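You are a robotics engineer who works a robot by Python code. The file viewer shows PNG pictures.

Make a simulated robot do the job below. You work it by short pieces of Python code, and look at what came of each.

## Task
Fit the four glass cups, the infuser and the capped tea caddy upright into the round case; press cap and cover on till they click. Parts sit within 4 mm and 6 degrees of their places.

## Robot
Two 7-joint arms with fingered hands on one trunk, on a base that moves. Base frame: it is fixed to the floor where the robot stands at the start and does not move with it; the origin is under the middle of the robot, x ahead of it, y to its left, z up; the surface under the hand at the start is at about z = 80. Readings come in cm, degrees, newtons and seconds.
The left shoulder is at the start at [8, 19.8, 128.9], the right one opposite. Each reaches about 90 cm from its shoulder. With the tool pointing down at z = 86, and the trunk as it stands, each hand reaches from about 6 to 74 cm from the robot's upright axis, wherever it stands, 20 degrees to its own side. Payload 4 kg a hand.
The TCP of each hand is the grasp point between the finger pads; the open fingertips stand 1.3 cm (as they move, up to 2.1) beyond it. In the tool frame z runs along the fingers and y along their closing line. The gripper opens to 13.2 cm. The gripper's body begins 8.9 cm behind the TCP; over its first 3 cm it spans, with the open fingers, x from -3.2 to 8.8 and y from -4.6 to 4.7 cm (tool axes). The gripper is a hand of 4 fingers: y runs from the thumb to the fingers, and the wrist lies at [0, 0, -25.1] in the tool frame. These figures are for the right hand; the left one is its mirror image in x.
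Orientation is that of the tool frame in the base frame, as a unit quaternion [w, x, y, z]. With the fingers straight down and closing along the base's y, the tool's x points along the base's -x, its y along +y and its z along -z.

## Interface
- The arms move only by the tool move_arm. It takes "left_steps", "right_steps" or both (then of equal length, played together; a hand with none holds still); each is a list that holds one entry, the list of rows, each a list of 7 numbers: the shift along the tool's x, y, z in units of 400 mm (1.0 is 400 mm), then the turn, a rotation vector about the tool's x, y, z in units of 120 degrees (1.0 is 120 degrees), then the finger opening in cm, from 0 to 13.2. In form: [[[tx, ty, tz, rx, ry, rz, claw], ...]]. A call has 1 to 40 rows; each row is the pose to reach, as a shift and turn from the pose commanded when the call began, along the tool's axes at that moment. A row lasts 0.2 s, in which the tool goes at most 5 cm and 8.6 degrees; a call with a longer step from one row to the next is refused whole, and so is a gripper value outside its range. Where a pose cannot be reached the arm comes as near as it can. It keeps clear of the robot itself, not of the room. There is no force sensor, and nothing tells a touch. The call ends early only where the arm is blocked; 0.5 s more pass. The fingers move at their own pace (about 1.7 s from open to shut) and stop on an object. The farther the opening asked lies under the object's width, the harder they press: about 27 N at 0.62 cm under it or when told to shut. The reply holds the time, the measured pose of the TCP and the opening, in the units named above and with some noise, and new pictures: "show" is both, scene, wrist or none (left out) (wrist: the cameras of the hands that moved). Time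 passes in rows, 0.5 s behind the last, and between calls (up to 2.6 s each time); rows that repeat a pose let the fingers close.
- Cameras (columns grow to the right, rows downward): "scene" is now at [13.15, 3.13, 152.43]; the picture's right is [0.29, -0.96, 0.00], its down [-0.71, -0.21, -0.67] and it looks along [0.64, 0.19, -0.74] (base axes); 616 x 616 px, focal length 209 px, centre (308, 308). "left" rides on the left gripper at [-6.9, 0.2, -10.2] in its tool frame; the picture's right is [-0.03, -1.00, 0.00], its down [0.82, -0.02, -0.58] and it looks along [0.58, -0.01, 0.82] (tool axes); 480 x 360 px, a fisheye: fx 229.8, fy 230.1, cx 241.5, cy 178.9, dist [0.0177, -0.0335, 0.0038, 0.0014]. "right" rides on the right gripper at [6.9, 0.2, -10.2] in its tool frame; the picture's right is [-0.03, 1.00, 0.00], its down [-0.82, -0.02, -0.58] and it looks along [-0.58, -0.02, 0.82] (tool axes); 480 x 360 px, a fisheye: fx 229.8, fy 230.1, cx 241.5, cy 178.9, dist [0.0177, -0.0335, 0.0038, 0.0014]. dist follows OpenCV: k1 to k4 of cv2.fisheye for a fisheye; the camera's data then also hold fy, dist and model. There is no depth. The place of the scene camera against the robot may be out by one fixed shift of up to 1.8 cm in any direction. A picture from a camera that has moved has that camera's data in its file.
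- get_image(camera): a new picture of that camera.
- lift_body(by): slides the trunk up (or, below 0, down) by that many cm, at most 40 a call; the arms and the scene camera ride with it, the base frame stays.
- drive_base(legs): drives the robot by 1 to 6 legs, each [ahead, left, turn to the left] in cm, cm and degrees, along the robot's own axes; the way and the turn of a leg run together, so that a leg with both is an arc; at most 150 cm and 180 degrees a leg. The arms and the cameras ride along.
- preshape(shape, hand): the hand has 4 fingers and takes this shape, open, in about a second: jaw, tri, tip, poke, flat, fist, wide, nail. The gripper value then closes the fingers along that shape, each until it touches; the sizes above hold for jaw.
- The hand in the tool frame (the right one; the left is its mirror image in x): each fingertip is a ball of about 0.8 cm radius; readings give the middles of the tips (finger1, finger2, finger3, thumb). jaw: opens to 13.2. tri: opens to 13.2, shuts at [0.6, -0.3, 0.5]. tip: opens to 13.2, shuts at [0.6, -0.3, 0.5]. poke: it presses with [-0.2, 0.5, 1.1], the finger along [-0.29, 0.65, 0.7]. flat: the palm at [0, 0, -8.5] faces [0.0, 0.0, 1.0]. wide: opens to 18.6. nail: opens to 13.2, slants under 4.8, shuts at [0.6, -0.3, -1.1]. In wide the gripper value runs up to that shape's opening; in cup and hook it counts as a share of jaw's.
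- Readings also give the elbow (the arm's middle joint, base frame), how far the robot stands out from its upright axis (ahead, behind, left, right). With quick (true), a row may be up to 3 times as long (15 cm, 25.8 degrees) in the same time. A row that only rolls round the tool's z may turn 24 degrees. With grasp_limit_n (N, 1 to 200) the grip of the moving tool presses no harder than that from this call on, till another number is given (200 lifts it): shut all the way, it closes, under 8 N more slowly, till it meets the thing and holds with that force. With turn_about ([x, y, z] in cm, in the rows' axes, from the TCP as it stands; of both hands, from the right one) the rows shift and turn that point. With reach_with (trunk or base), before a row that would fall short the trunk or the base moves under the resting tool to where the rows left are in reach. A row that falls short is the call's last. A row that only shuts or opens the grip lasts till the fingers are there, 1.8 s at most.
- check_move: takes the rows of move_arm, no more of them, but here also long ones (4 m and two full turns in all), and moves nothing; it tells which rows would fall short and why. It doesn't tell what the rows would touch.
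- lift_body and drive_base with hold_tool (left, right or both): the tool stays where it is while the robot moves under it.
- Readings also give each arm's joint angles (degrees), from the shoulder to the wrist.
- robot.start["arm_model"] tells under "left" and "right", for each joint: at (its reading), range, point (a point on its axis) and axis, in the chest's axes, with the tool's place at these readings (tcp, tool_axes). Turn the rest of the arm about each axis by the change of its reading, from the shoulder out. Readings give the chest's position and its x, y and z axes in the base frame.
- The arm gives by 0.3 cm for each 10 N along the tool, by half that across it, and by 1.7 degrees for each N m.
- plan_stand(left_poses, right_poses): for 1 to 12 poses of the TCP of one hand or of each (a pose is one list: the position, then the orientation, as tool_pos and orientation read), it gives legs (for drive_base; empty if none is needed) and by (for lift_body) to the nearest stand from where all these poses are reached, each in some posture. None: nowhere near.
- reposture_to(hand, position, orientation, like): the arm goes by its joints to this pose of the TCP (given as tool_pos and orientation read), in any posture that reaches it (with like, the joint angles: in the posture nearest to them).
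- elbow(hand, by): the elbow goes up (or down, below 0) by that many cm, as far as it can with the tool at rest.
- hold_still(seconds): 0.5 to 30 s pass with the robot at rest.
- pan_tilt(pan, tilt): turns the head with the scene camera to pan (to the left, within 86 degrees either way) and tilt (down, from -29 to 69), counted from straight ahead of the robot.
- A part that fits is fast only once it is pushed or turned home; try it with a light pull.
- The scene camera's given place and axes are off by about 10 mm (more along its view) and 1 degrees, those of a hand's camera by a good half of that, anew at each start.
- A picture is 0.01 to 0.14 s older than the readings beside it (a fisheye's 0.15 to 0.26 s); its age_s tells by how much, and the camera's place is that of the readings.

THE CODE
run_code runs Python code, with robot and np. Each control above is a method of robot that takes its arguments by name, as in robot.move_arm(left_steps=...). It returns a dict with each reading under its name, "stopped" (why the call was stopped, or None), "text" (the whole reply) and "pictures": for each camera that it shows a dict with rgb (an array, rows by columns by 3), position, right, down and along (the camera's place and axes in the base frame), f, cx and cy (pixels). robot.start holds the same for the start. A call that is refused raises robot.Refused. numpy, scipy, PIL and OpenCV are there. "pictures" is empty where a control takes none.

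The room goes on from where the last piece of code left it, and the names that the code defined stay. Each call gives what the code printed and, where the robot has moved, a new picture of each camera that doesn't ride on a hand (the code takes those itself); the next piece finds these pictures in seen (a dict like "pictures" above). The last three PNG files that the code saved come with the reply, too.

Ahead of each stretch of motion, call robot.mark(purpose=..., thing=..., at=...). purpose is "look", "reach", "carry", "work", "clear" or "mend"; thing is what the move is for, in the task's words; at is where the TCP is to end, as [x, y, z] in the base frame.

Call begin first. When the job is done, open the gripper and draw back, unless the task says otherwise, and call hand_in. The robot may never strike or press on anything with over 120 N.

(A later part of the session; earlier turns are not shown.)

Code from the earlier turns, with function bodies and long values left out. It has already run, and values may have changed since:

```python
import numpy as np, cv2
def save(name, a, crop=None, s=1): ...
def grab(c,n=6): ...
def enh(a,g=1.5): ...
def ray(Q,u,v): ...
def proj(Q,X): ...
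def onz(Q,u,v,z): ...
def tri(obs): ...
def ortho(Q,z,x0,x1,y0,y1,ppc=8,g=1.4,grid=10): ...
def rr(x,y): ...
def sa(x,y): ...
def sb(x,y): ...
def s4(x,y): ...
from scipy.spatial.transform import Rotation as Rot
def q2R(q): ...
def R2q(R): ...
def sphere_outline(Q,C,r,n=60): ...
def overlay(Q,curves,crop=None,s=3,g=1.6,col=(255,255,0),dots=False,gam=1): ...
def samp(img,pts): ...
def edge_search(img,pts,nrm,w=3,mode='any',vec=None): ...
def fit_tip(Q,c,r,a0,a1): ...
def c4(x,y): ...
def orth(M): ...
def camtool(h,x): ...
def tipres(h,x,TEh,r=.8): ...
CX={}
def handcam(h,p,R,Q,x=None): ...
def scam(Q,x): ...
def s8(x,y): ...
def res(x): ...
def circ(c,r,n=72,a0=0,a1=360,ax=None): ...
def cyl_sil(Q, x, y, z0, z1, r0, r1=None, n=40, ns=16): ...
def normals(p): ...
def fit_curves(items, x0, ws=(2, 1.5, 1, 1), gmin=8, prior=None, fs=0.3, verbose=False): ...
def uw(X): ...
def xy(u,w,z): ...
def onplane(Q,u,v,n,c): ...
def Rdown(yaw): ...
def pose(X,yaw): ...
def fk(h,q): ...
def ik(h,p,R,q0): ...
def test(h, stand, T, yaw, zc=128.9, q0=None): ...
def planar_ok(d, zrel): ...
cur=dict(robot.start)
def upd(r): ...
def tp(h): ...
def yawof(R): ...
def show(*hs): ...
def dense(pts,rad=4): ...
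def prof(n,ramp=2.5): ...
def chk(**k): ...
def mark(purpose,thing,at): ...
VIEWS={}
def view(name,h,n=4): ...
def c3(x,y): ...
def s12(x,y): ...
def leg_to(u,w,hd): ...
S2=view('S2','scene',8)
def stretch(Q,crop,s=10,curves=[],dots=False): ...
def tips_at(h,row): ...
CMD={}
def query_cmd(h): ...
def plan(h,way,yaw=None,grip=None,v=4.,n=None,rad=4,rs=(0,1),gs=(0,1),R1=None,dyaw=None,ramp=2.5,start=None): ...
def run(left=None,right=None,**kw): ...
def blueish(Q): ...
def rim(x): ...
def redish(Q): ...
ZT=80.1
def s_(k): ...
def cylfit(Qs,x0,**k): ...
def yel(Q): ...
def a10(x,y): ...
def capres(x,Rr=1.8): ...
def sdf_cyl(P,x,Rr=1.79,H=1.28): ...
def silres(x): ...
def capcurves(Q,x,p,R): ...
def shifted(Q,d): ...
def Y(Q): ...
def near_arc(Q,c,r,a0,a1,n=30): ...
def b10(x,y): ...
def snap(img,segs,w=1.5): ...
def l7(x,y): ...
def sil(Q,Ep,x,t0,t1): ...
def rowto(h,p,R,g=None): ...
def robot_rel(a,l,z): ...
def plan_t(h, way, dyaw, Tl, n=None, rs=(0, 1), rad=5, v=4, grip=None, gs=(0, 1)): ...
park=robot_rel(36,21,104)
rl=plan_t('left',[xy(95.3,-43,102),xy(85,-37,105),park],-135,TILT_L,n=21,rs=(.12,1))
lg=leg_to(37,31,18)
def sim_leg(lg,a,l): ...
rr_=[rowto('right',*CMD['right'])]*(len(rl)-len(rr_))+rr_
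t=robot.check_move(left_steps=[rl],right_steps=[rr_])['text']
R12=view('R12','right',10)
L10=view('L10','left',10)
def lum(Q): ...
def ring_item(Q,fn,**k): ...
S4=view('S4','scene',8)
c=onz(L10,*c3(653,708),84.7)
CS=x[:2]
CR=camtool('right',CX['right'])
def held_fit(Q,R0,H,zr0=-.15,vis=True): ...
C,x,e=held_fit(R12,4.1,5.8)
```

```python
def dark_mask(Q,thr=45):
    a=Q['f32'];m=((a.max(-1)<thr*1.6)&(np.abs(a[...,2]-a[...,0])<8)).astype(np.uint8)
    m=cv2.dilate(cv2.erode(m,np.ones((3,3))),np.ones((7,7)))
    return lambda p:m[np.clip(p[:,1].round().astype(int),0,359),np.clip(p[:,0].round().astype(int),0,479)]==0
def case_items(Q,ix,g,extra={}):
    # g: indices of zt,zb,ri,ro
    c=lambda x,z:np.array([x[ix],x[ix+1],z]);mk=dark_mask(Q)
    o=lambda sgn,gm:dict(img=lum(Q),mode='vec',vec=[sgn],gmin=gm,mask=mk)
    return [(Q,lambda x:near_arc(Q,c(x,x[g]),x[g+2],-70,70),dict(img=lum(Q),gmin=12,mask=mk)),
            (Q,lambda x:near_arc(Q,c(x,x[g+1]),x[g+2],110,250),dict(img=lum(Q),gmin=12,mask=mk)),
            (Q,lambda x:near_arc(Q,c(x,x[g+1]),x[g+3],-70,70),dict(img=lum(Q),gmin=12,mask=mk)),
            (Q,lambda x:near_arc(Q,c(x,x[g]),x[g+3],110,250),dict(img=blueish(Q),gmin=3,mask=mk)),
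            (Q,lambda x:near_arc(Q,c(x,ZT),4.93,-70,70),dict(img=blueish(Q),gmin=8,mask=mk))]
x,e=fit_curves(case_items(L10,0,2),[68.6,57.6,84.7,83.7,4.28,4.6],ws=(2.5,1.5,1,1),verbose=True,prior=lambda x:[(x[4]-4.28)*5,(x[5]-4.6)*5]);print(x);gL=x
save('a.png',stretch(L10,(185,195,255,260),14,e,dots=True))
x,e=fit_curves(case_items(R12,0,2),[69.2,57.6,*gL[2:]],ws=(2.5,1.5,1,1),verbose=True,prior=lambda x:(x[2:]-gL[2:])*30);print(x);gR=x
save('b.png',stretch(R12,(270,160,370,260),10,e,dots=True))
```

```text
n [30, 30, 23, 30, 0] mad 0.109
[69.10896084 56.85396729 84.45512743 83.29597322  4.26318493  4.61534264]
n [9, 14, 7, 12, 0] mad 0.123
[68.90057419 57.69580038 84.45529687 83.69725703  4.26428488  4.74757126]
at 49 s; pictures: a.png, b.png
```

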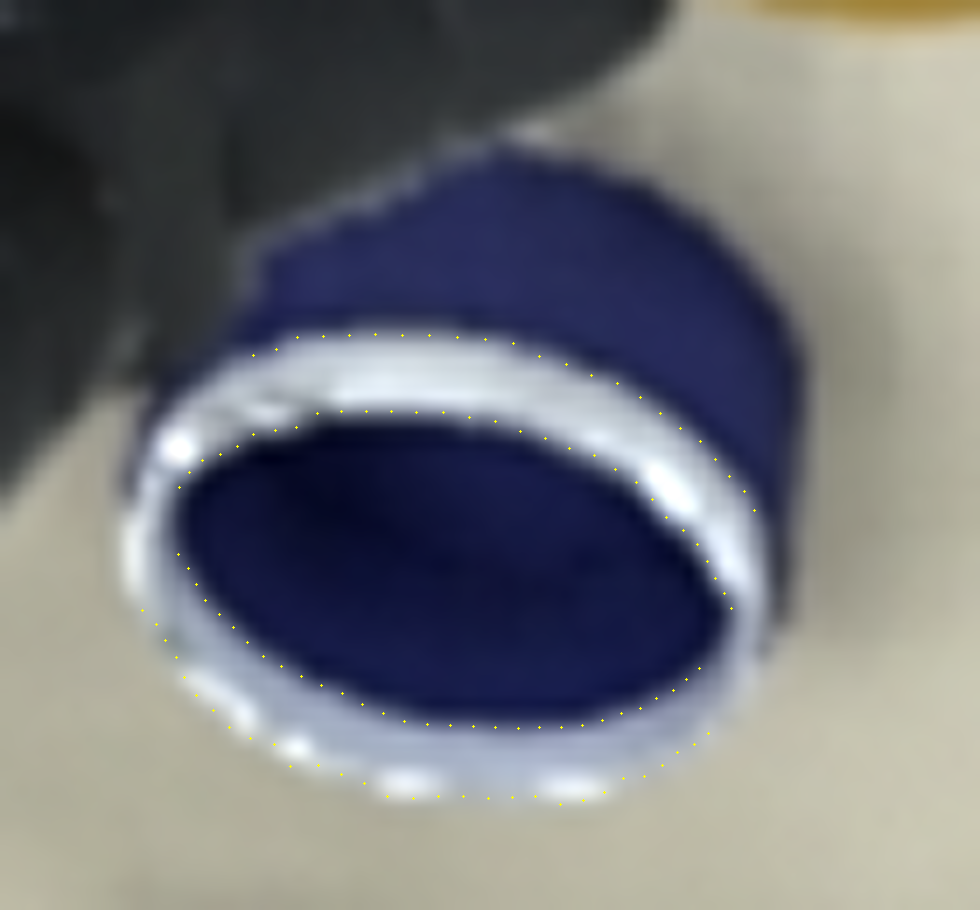

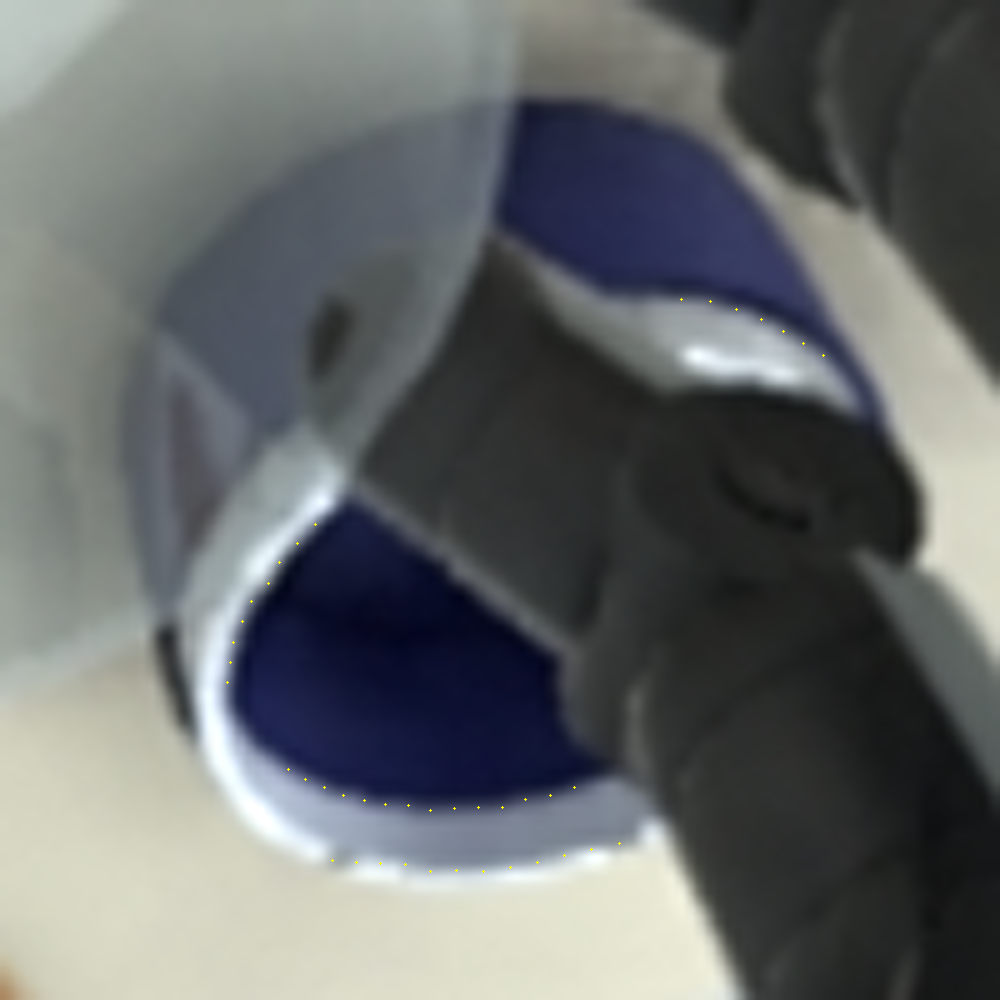

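```python
HB=np.array([.1,-.09,5.66])
T=np.array([68.9,57.1,86.7])-Rdown(62)@HB
rows=plan('right',[T],yaw=62,v=3.5);chk(right=rows)
mark('carry','blue glass cup',T)
run(right=rows);print(cur['right_fingertips'])
R13=view('R13','right',12);L11=view('L11','left',8)
save('a.png',stretch(R13,(140,30,335,250),6,[proj(R13,circ([68.9,57.1,84.6],r)) for r in (4.27,4.6)],dots=True))
save('b.png',stretch(L11,(165,185,285,295),9))
```

```text
[8] every row is in reach
right fingertips at the last pose, as now bent (base frame): [[64.3, 57.6, 91.9], [66.0, 60.8, 91.9], [73.5, 56.8, 91.9], [71.7, 53.5, 91.9]]
t 52.1 stopped None base [28.01, 40.05, 32.9] chest [28.06, 40.34, 142.87]
right xyz [68.9  57.12 92.36] uw [80.94 38.19 92.36] yaw 61.8 tilt [-0.1  -0.06] grip 6.92 q [-18.2, 16.7, -19.3, 113.8, 122.3, 144.9, 21.5] elbow [ 57.  20. 110.]
right meas-cmd [ 0.03 -0.11  0.  ] [-0.06  0.1  -0.15]
["right joints allow a turn about the tool's z of: [150.0, -190.0]"]
[[1.84, 4.26, 0.49], [-1.71, 4.17, 0.49], [-1.78, -4.31, 0.53], [1.8, -4.33, 0.38]]
R13 cam in tool [  6.87   0.27 -10.14] [-0.575  -0.0156  0.818 ] [-0.0269  0.9997 -0.    ]
L11 cam in tool [ -6.86   0.11 -10.26] [ 0.5803 -0.0139  0.8142] [-2.320e-02 -9.997e-01 -6.000e-04]
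at 52 s; pictures: scene, a.png, b.png
```

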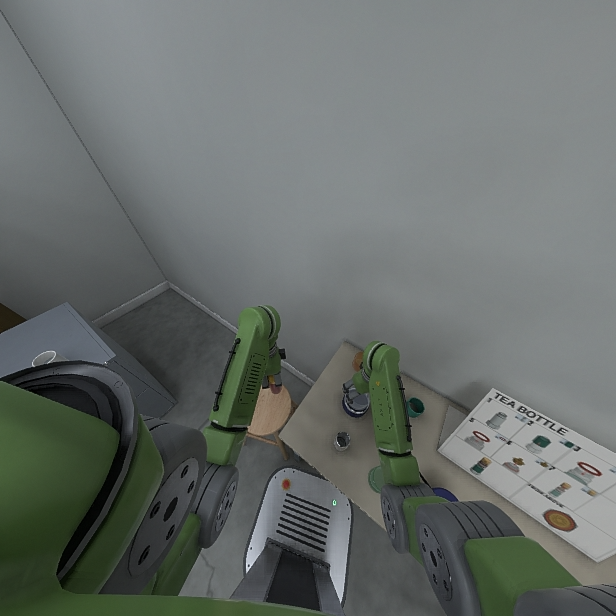

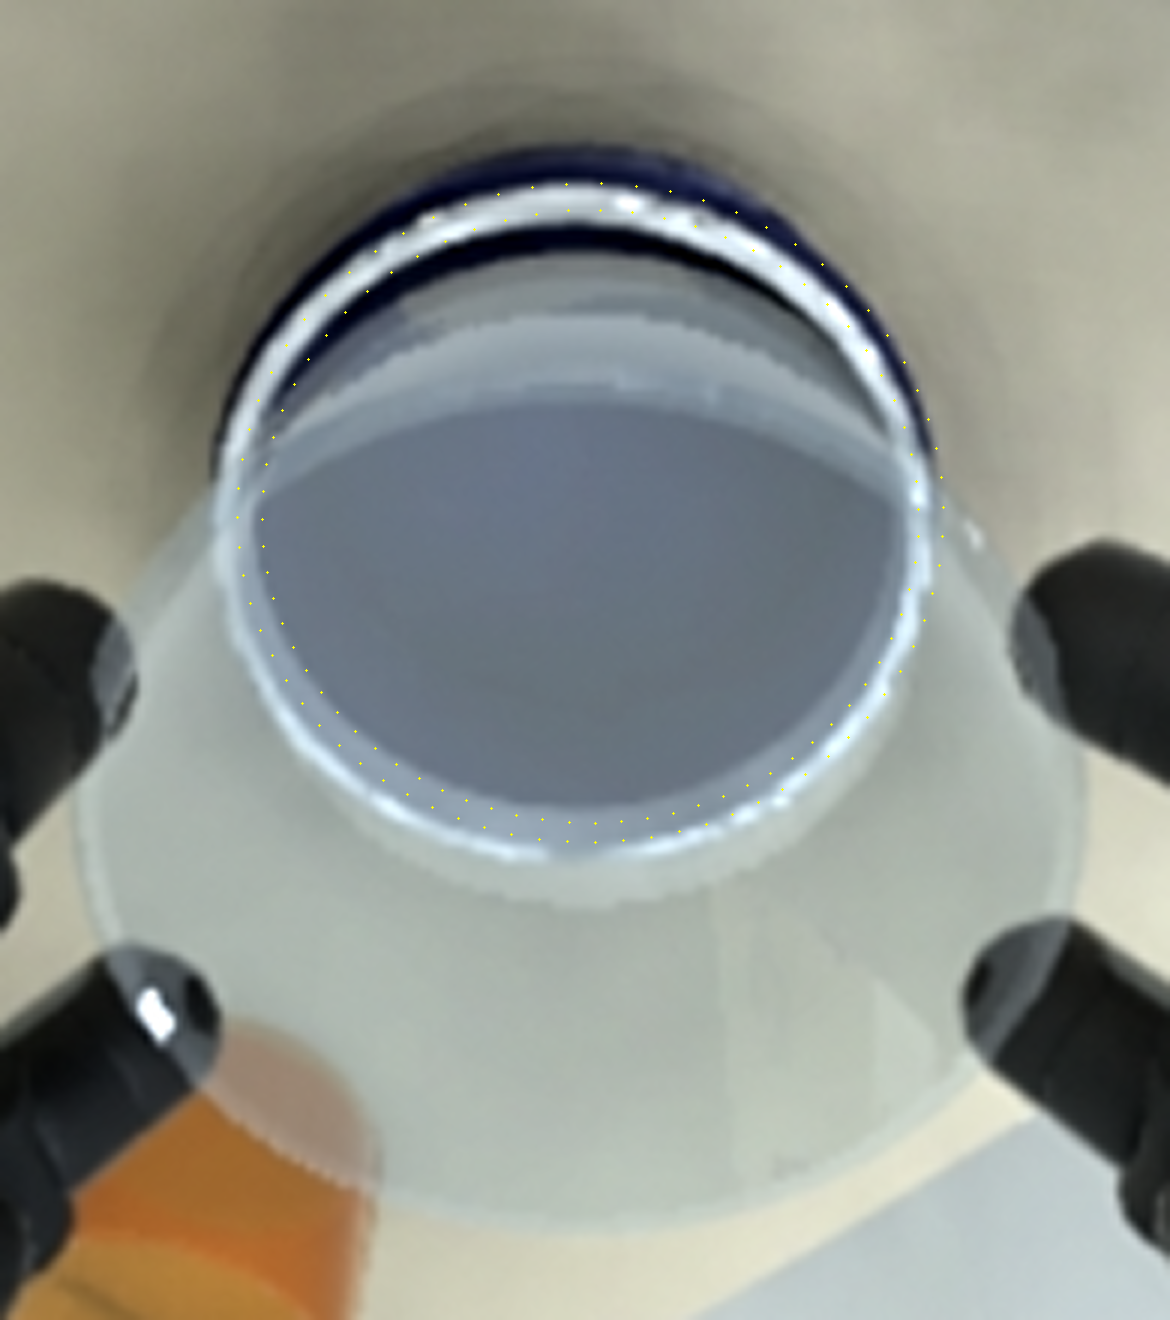

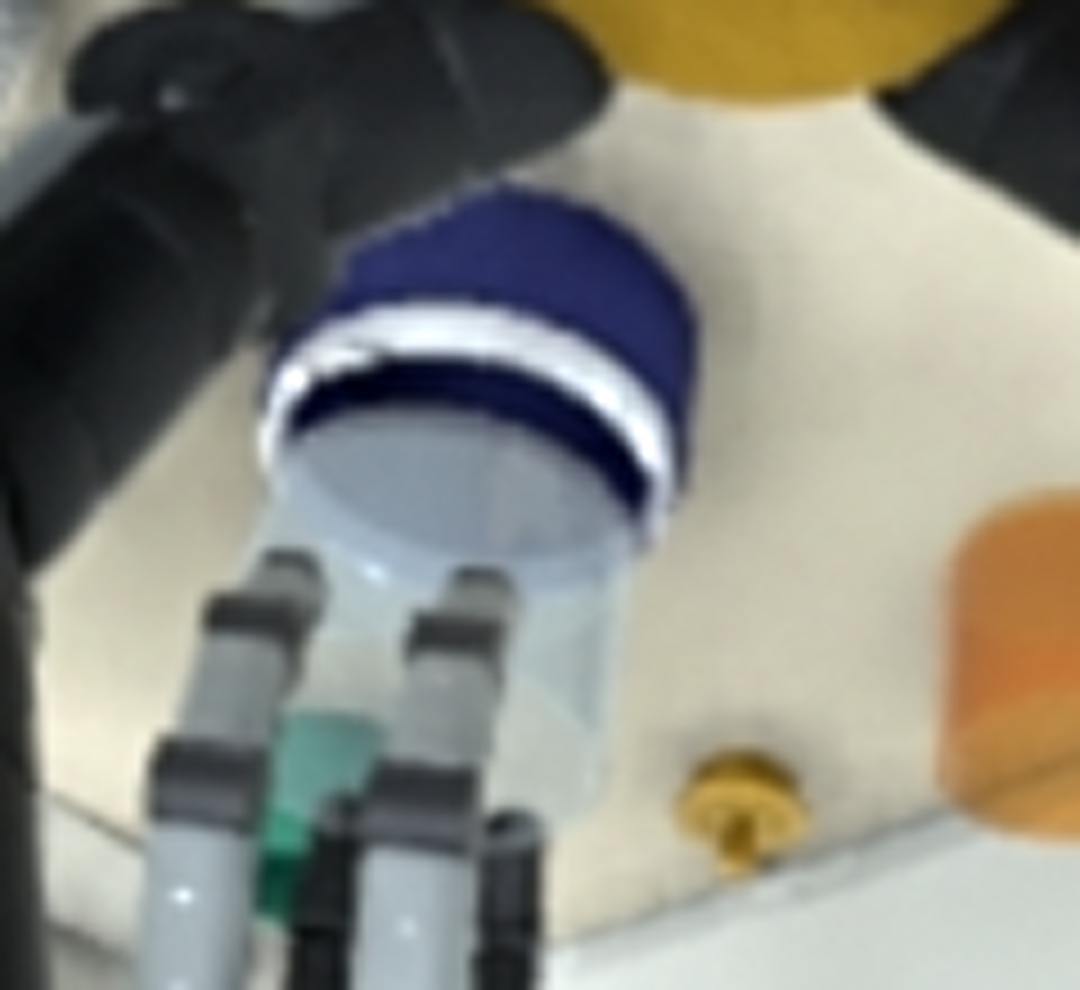

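```python
pR,RR=tp('right')
def tool_cam(Q,h='right'):
    C=camtool(h,CX[h]);C['f32']=Q['f32'];return C
C,xh,e=held_fit(R13,4.1,5.8);print('held',np.round(xh,3),np.degrees(xh[3:5]))
def case_it(Q):
    c=lambda x,z:np.array([x[0],x[1],z])
    return [(Q,lambda x:near_arc(Q,c(x,x[2]),x[4],-65,65),dict(img=lum(Q),gmin=12)),
            (Q,lambda x:near_arc(Q,c(x,x[3]),x[4],100,260),dict(img=lum(Q),gmin=4)),
            (Q,lambda x:near_arc(Q,c(x,x[3]),x[5],-65,65),dict(img=lum(Q),gmin=12)),
            (Q,lambda x:near_arc(Q,c(x,x[2]),x[5],100,260),dict(img=blueish(Q),gmin=2)),
            (Q,lambda x:near_arc(Q,c(x,x[3]),x[6],35,75,12),dict(img=lum(Q),gmin=8)),
            (Q,lambda x:near_arc(Q,c(x,x[3]),x[6],-75,-35,12),dict(img=lum(Q),gmin=8))]
for zt in (84.5,84.8,85.1):
    x,e=fit_curves(case_it(R13),[69.1,57.15,zt,zt-1,4.3,4.6,4.93],ws=(2,1.2,1,1),verbose=True,prior=lambda x:[(x[2]-zt)*300],fs=.3);print(np.round(x,3),'in tool',np.round((np.r_[x[:2],x[2]]-pR)@RR,2))
    if zt==84.8: save('a.png',stretch(R13,(165,45,305,185),8,e,dots=True))
ax=RR@Rot.from_rotvec([xh[3],xh[4],0]).as_matrix();c0=pR+RR@xh[:3];print('cup bottom',c0+ax[:,2]*5.5)
xL,e=fit_curves(case_items(L11,0,2)[:1]+case_items(L11,0,2)[2:3],[69.0,57.0,84.6,83.5,4.28,4.6],ws=(2.5,1.5,1,1),verbose=True,prior=lambda x:[(x[2]-84.8)*100,(x[4]-4.28)*5,(x[5]-4.6)*5]);print(xL)
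xc,e2=fit_curves([(L11,lambda x:near_arc(L11,np.array([x[0],x[1],x[2]]),4.05,-60,60),{'gmin':15}),(L11,lambda x:cyl_sil(L11,x[0],x[1],87.5,91.5,4.1)[40:56],{'gmin':3}),(L11,lambda x:cyl_sil(L11,x[0],x[1],87.5,89,4.1)[96:112],{'gmin':3})],[69,57,87.1],ws=(2.5,1.5,1,1),verbose=True,prior=lambda x:[(x[2]-87.1)*100]);print(xc,'case-cup in tool x,y',np.round(np.r_[xL[:2]-xc[:2],0]@RR,2))
save('b.png',stretch(L11,(185,195,255,285),12,e+e2,dots=True))
```

```text
n [52, 22, 34] mad 0.206
held [-1.500e-02 -2.800e-02 -6.800e-02  1.100e-02 -3.000e-03  4.100e+00
  5.790e+00  5.205e+00  3.812e+00] [ 0.64681615 -0.15438489]
n [24, 30, 26, 11, 8, 11] mad 0.174
[69.173 57.092 84.5   84.052  4.255  4.646  4.9  ] in tool [-0.12 -0.26  7.86]
n [29, 30, 25, 26, 9, 11] mad 0.105
[69.216 57.167 84.8   83.726  4.358  4.707  4.972] in tool [-0.2  -0.26  7.56]
n [29, 30, 25, 26, 9, 11] mad 0.108
[69.154 57.07  85.1   84.043  4.28   4.623  4.882] in tool [-0.09 -0.26  7.26]
cup bottom [68.98411471 57.0978111  86.92827338]
n [30, 23] mad 0.108
[68.82165385 57.15362568 84.80000052 83.72856355  4.23165112  4.64131676]
n [3, 1, 15] mad 0.199
[71.14454808 55.02177405 87.10001985] case-cup in tool x,y [-0.78  3.05  0.  ]
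at 52 s; pictures: a.png, b.png
```

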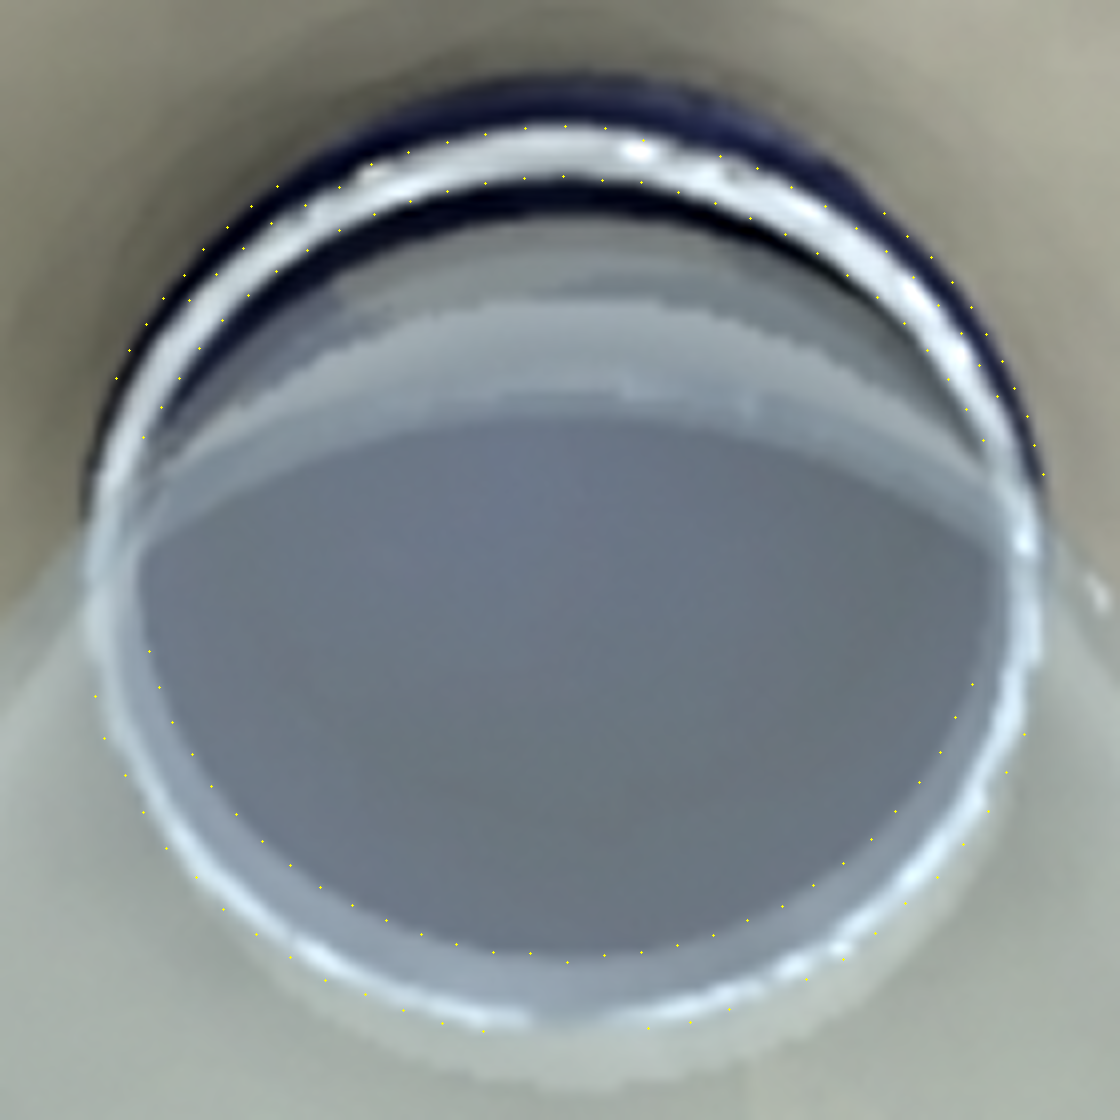

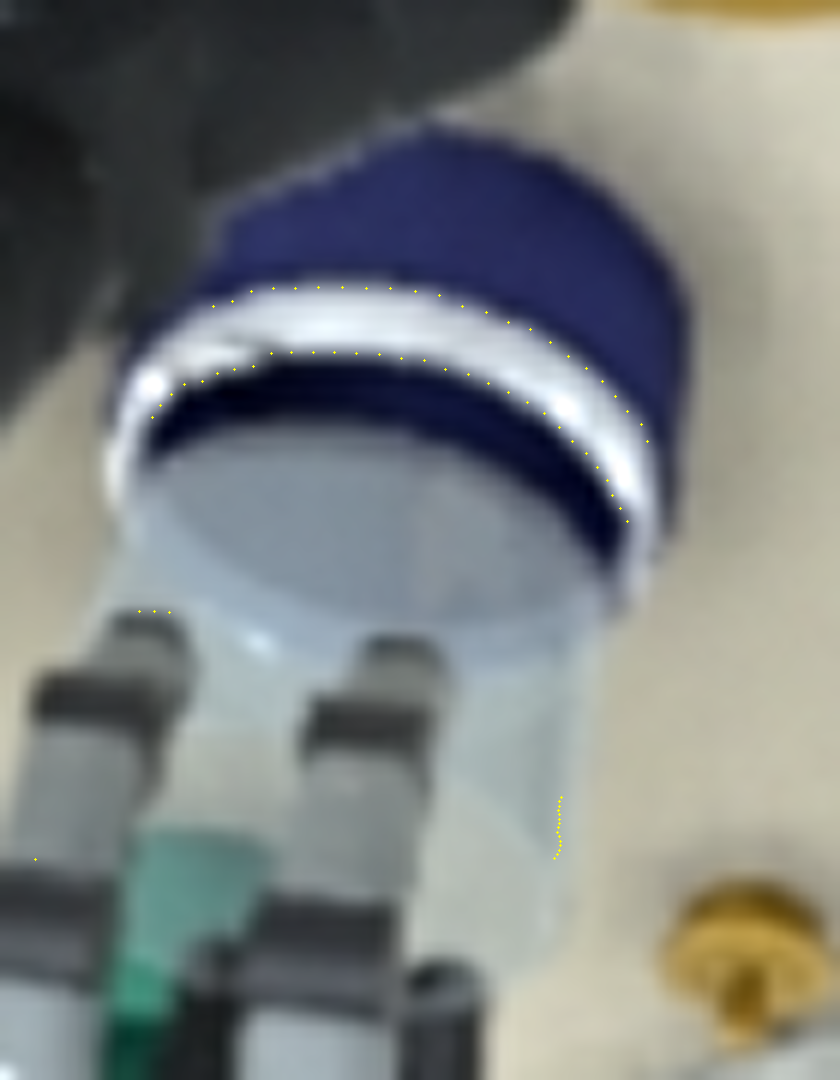

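```python
xc,e2=fit_curves([(L11,lambda x:near_arc(L11,np.array([x[0],x[1],x[2]]),4.05,-60,60),{'gmin':15}),(L11,lambda x:cyl_sil(L11,x[0],x[1],87.5,91.5,4.1)[40:56],{'gmin':1.5,'img':blueish(L11)}),(L11,lambda x:cyl_sil(L11,x[0],x[1],87.2,88.5,4.1)[96:112],{'gmin':1.5,'img':blueish(L11)})],[68.7,57.2,86.6],ws=(3,2,1.5,1),verbose=True,prior=lambda x:[(x[2]-86.6)*100]);print(xc,'case-cup in tool x,y',np.round(np.r_[xL[:2]-xc[:2],0]@RR,2))
save('b.png',stretch(L11,(185,195,255,285),12,e+e2,dots=True))
```

```text
n [30, 15, 16] mad 0.202
[68.36413662 57.3663105  86.59990548] case-cup in tool x,y [-0.03 -0.5  -0.  ]
at 52 s; pictures: b.png
```

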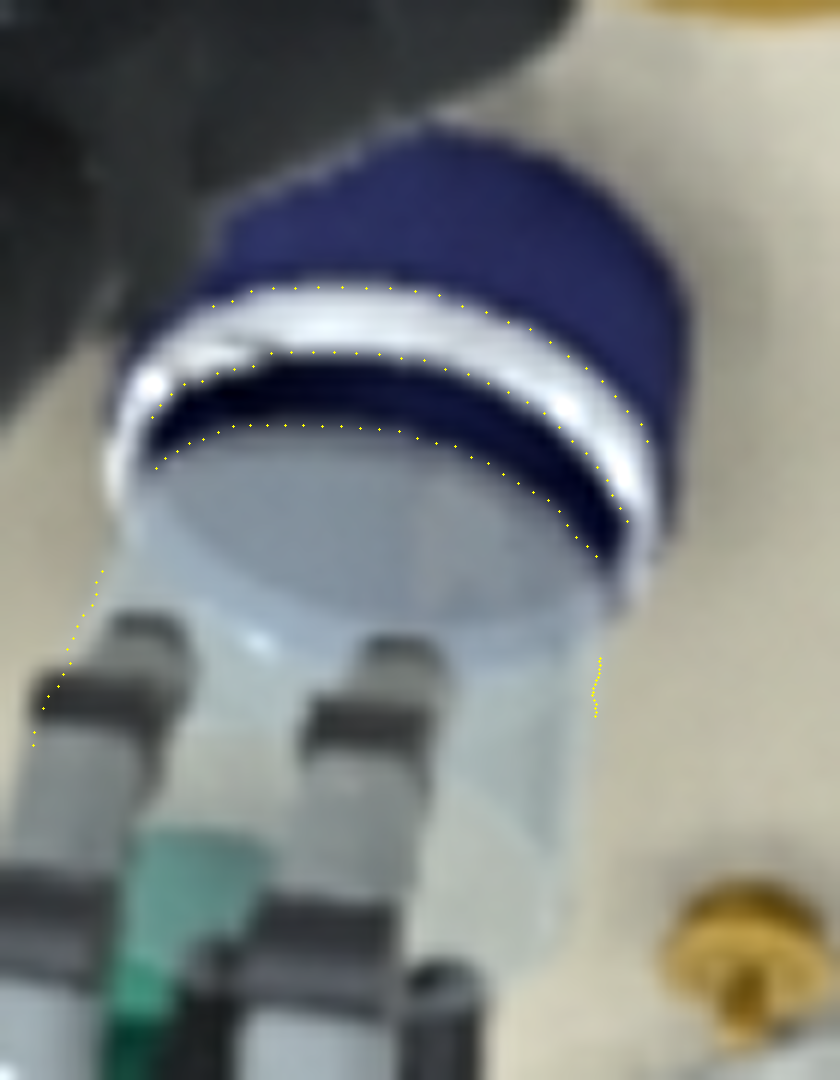

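```python
def insert_rows(h,corr_w,dz_list,R=None):
    p0,Rc=CMD[h]
    return [rowto(h,p0+np.r_[corr_w[:2],0]+[0,0,-d],Rc if R is None else R) for d in dz_list]
corr=RR@[-.10,-.16,0]
rows=insert_rows('right',corr,[.4,1.1,1.8,2.6,3.6,4.6,5.4,5.85,6.0])
mark('carry','blue glass cup',CMD['right'][0]+corr+[0,0,-6])
run(right=rows);print(cur['right_fingertips'])
R14=view('R14','right',10);L12=view('L12','left',8)
save('a.png',stretch(R14,(130,30,345,250),6))
save('b.png',stretch(L12,(165,185,285,295),9))
```

```text
t 54.4 stopped None base [28.01, 40.05, 32.9] chest [28.03, 40.33, 142.88]
right xyz [69.1  57.11 86.43] uw [81.13 38.13 86.43] yaw 61.8 tilt [-0.2  -0.12] grip 6.92 q [-17.9, 15.8, -20.1, 104.5, 136.2, 125.0, 35.1] elbow [ 56.  20. 110.]
right meas-cmd [ 0.04 -0.13  0.07] [-0.12  0.2  -0.15]
["right joints allow a turn about the tool's z of: [130.0, -200.0]"]
[[1.84, 4.26, 0.49], [-1.71, 4.17, 0.49], [-1.78, -4.31, 0.53], [1.8, -4.33, 0.38]]
R14 cam in tool [  6.95   0.33 -10.06] [-0.578  -0.0159  0.816 ] [-0.024   0.9997  0.0026]
L12 cam in tool [ -6.86   0.12 -10.26] [ 0.5804 -0.014   0.8141] [-2.320e-02 -9.997e-01 -8.000e-04]
at 54 s; pictures: scene, a.png, b.png
```

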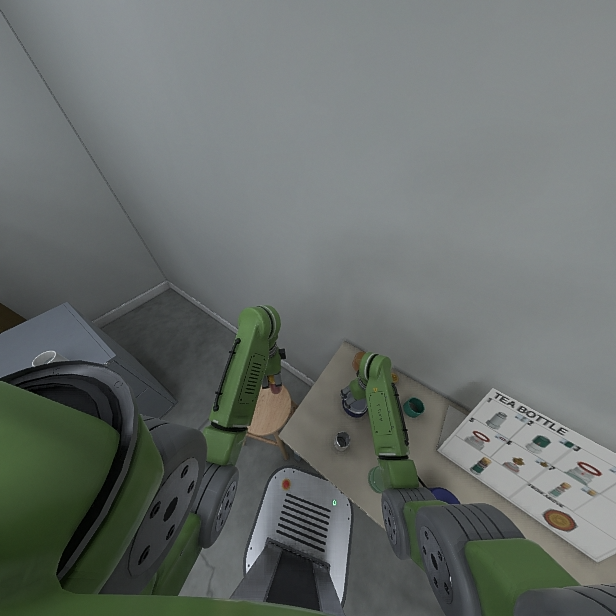

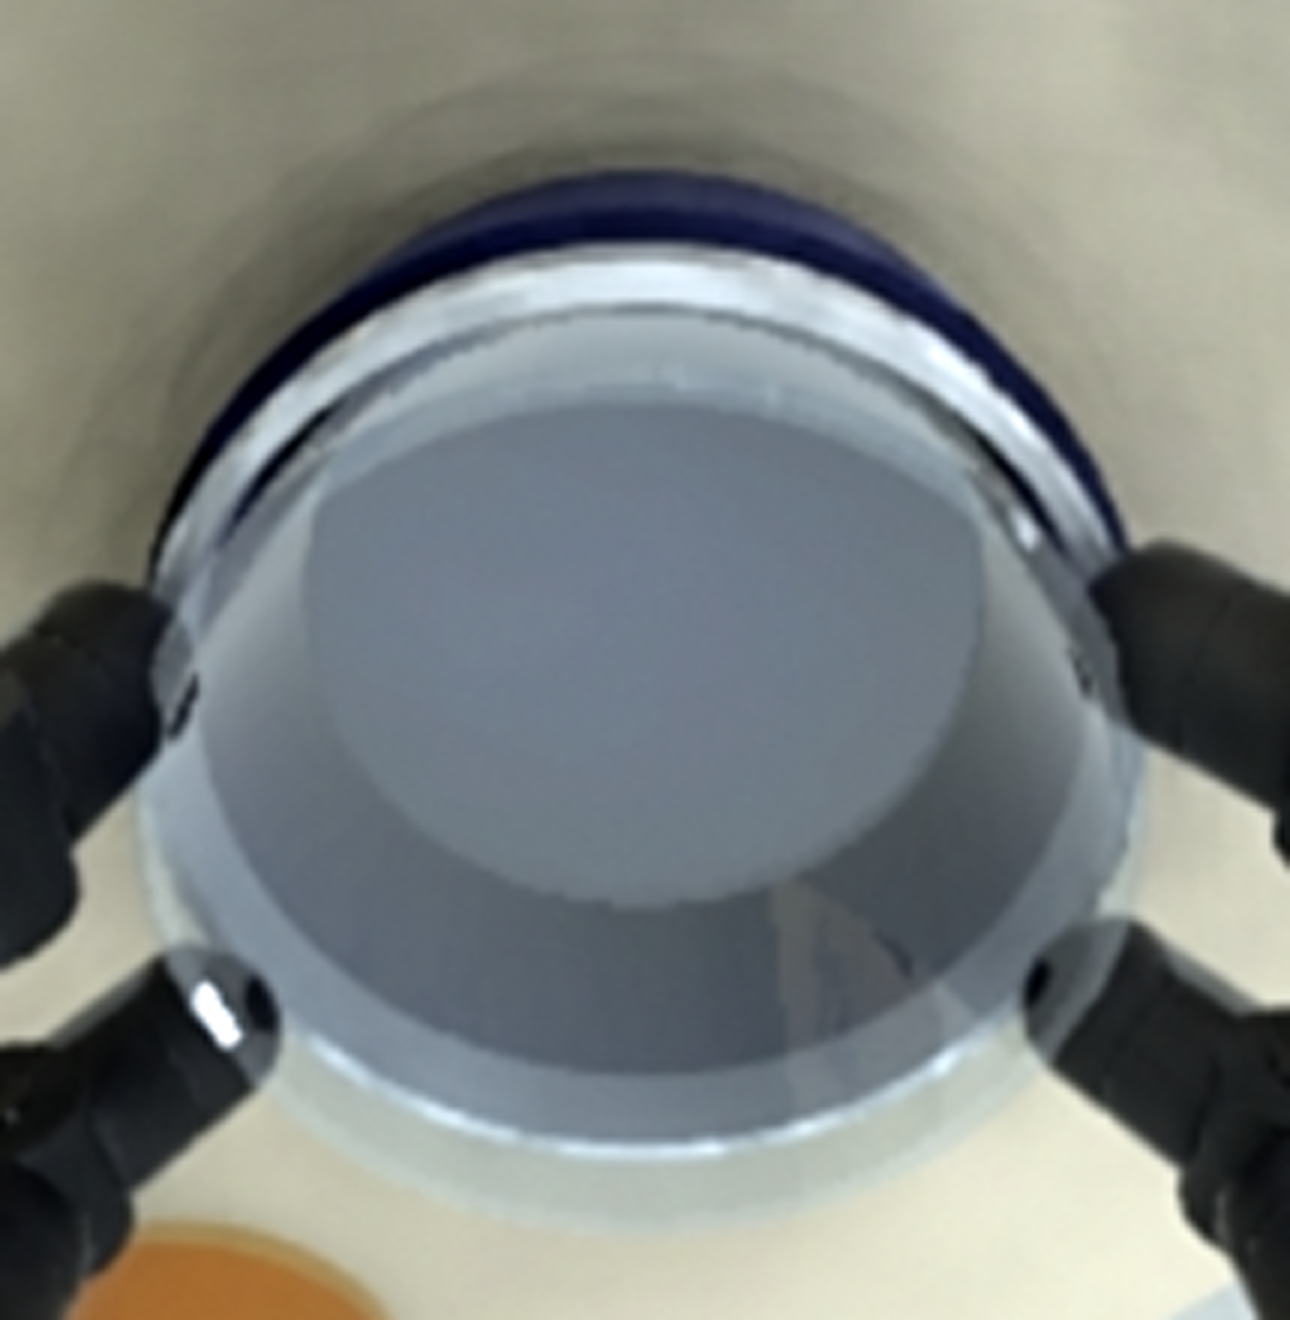

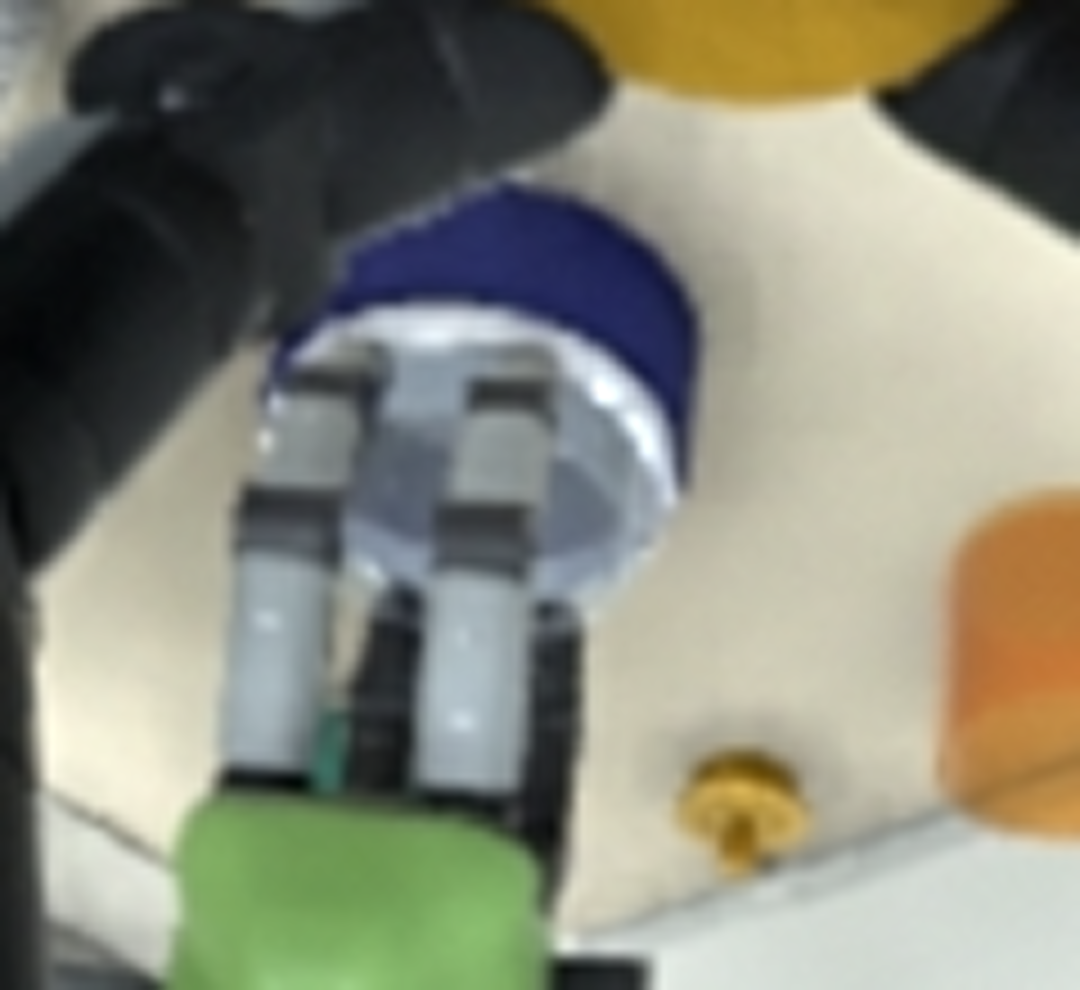

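```python
def cmdcam(name,p,R): 
    Q=VIEWS[name];return handcam(Q['h'],p,R,Q)
pc,Rc=CMD['right'];A14=cmdcam('R14',pc,Rc);A13=cmdcam('R13',pc-corr+[0,0,6],Rc)
def case_it2(Q,i):
    c=lambda x,z:np.array([x[i],x[i+1],z])
    return [(Q,lambda x:near_arc(Q,c(x,x[2]),x[4],-45,45),dict(img=lum(Q),gmin=8,mode='vec',vec=[-1.])),
            (Q,lambda x:near_arc(Q,c(x,x[3]),x[4],100,260),dict(img=lum(Q),gmin=4)),
            (Q,lambda x:near_arc(Q,c(x,x[3]),x[5],-55,55),dict(img=lum(Q),gmin=12)),
            (Q,lambda x:near_arc(Q,c(x,x[2]),x[5],140,220),dict(img=blueish(Q),gmin=2))]
its=case_it2(A13,0)[1:]+case_it2(A14,0)[1:]+[case_it(A13)[0]]
x,e=fit_curves(its,[69.13,57.22,85,83.95,4.3,4.64],ws=(2,1.2,1,1),verbose=True);print(np.round(x,3),'tcp',pc,'in tool',np.round((np.r_[x[:3]]-pc)@Rc,2));CASE=x
save('a.png',stretch(A14,(130,30,345,250),6,e[3:6],dots=True))
```

```text
n [30, 29, 28, 30, 28, 30, 29] mad 0.105
[69.197 57.295 84.735 83.716  4.363  4.718] tcp [69.05573445 57.24322998 86.36      ] in tool [-0.11 -0.1   1.63]
at 54 s; pictures: a.png
```

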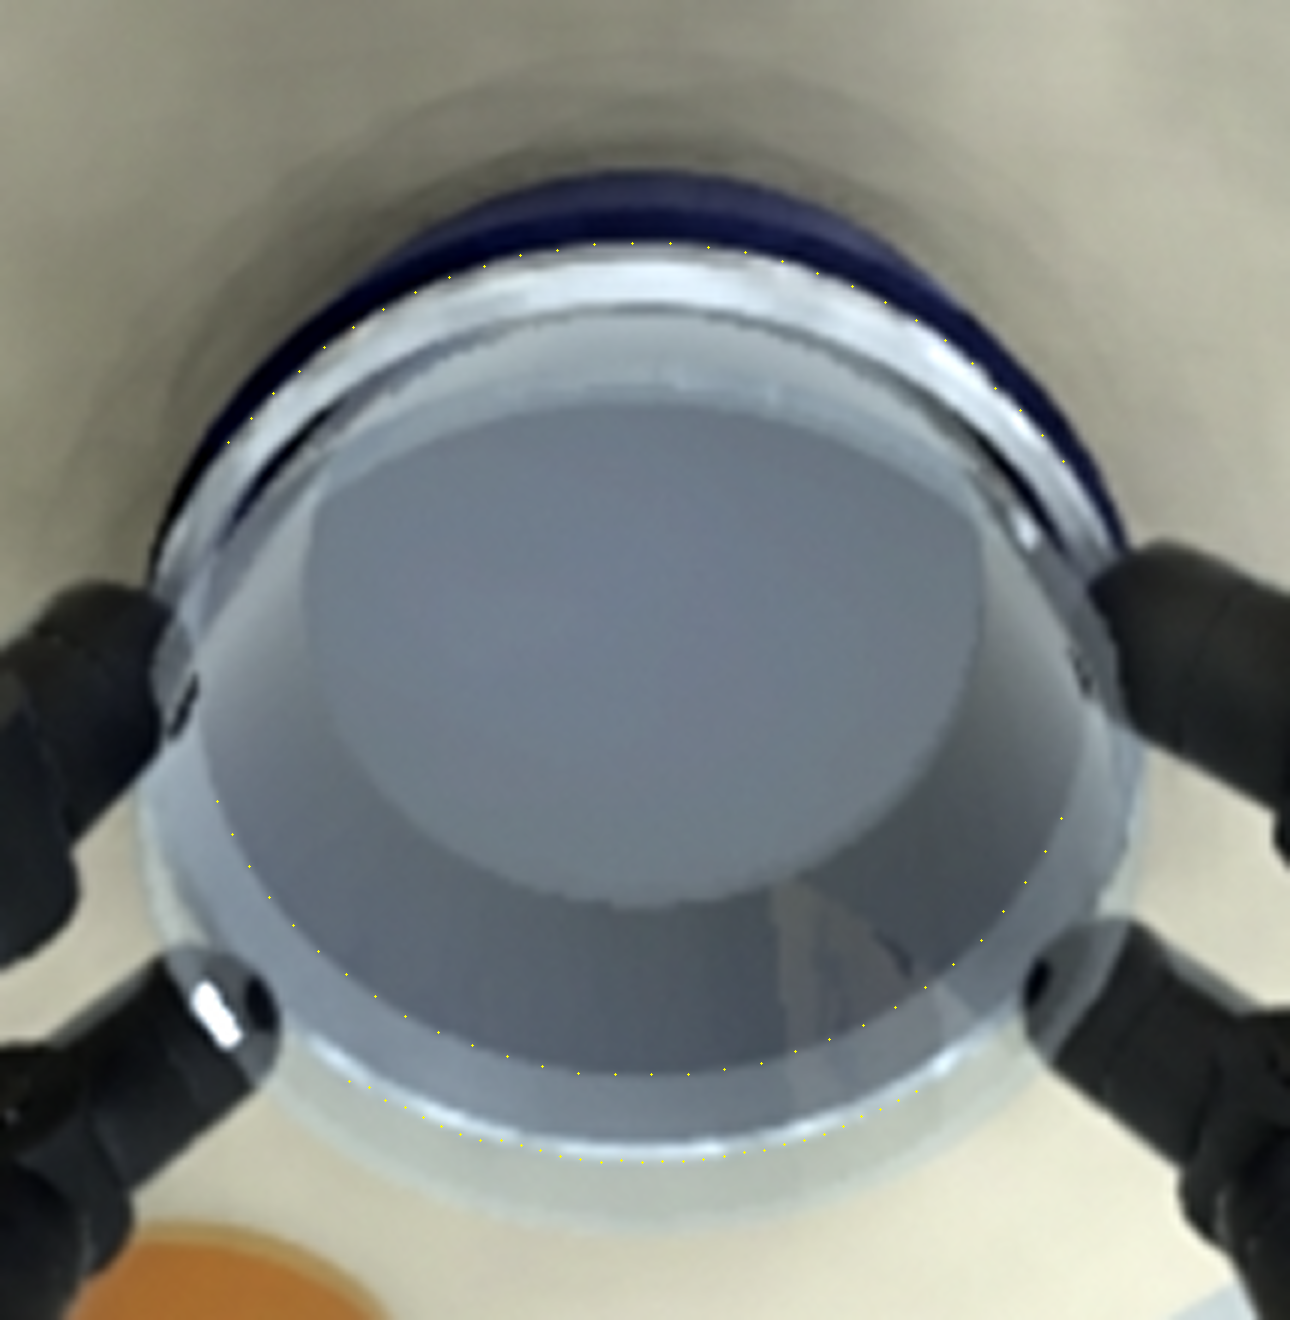

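```python
def sat(Q,a,b): 
    f=Q['f32'];return ((f[...,a]-f[...,b])/(f.sum(-1)+1)*300)[...,None]
c=onz(R12,*c3(765,880),86.2);print(c,onz(L12,*c3(856,805),86.2))
xo,e=fit_curves([(R12,lambda x:cyl_sil(R12,x[0],x[1],ZT+.3,x[2],x[3]),{'img':sat(R12,0,2),'gmin':3})],[c[0],c[1],86.2,3.7],ws=(3,2,1.5),verbose=True);print(xo,uw([*xo[:2],0]))
xo2,e=fit_curves([(L12,lambda x:cyl_sil(L12,x[0],x[1],ZT+.3,x[2],x[3]),{'img':sat(L12,0,2),'gmin':3})],[c[0],c[1],86.2,3.7],ws=(4,2,1.5),verbose=True);print(xo2)
OR=(xo+xo2)/2
p0,Rc=CMD['right']
for zz in (92,86.0):
    for yw in (62,40,25):
        r_=plan('right',[p0+[0,0,6],[OR[0],OR[1],93],[OR[0],OR[1],zz]],yaw=yw,n=20);print(zz,yw,robot.check_move(right_steps=[r_])['text'].split('\n')[0][:250])
print('knob',uw(onz(R12,*c3(540,712),81)),'wall',uw(onz(R12,*c3(600,805),ZT)))
```

```text
[83.31576705 66.02823822 86.2       ] [82.25339187 66.55156491 86.2       ]
n [102] mad 0.217
[83.35074863 66.18643787 86.40299086  3.33848022] [97.19202935 43.37858094  0.        ]
n [106] mad 0.149
[82.58982449 66.37824281 86.57277613  3.16999814]
92 62 every row is in reach
92 40 every row is in reach
92 25 every row is in reach
86.0 62 every row is in reach
86.0 40 every row is in reach
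86.0 25 every row is in reach
knob [99.87426887 29.46890245 81.        ] wall [105.49290838  37.78169648  80.1       ]
at 54 s; pictures: scene
```

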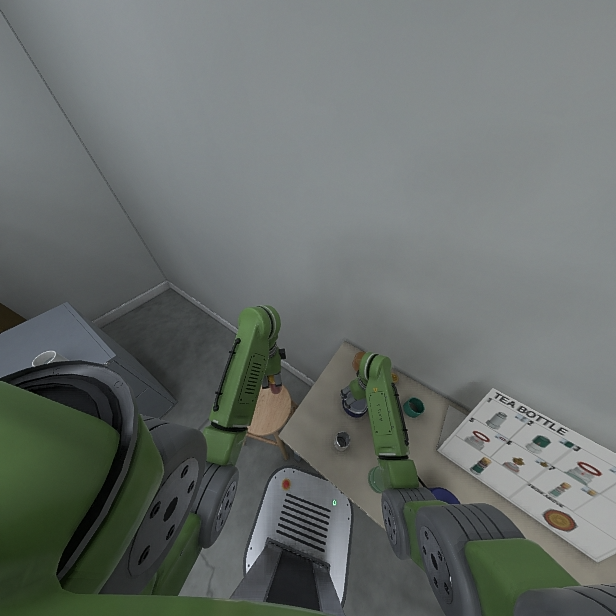

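```python
save('a.png',overlay(L12,[],(280,10,460,150),7,1.8))
save('b.png',stretch(R12,(130,215,300,320),8))
for p in [(905,378),(1100,195),(1200,130),(1310,75)]: print('floor line',uw(onz(L12,*c3(*p),0)))
for p in [(905,392),(1110,212),(1210,150),(1322,92)]: print('skirting top',[uw(onz(L12,*c3(*p),z))[0].round(1) for z in (6,8,10)])
print('table back edge',[uw(onz(R12,*c3(*p),ZT)).round(1) for p in [(480,727),(600,800),(690,850)]],[uw(onz(L12,*c3(*p),ZT)).round(1) for p in [(650,870),(760,840),(930,775)]])
print(cur['stands out'],robot_rel(0,0,0),(tp('right')[0]-robot_rel(0,0,0))@Rot.from_euler('z',32.9,degrees=True).as_matrix())
print('corner line',uw(tri([(S4,168,283),(S2,0,0)])[0]) if 0 else uw(onz(S4,168,289,0)), uw(onz(S4,300,383,0)))
```

```text
floor line [107.75002949  53.64581024   0.        ]
floor line [101.79976541 101.51670499   0.        ]
floor line [ 1.02652409e+02  1.26329312e+02 -1.42108547e-14]
floor line [105.94920318 158.89770691   0.        ]
skirting top [np.float64(107.3), np.float64(106.4), np.float64(105.6)]
skirting top [np.float64(102.9), np.float64(102.1), np.float64(101.4)]
skirting top [np.float64(104.3), np.float64(103.5), np.float64(102.6)]
skirting top [np.float64(107.5), np.float64(106.6), np.float64(105.7)]
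table back edge [array([104.7,  28.4,  80.1]), array([105. ,  37.4,  80.1]), array([105.4,  45.5,  80.1])] [array([102.1,  13.7,  80.1]), array([103.6,  27.9,  80.1]), array([104.5,  46.1,  80.1])]
[49.7, 27.5, 30.1, 28.3] [28.01 40.05  0.  ] [43.76653635 -7.99512326 86.43      ]
corner line [101.01901788 266.6927571    0.        ] [99.98142334 79.6609286   0.        ]
at 54 s; pictures: a.png, b.png
```

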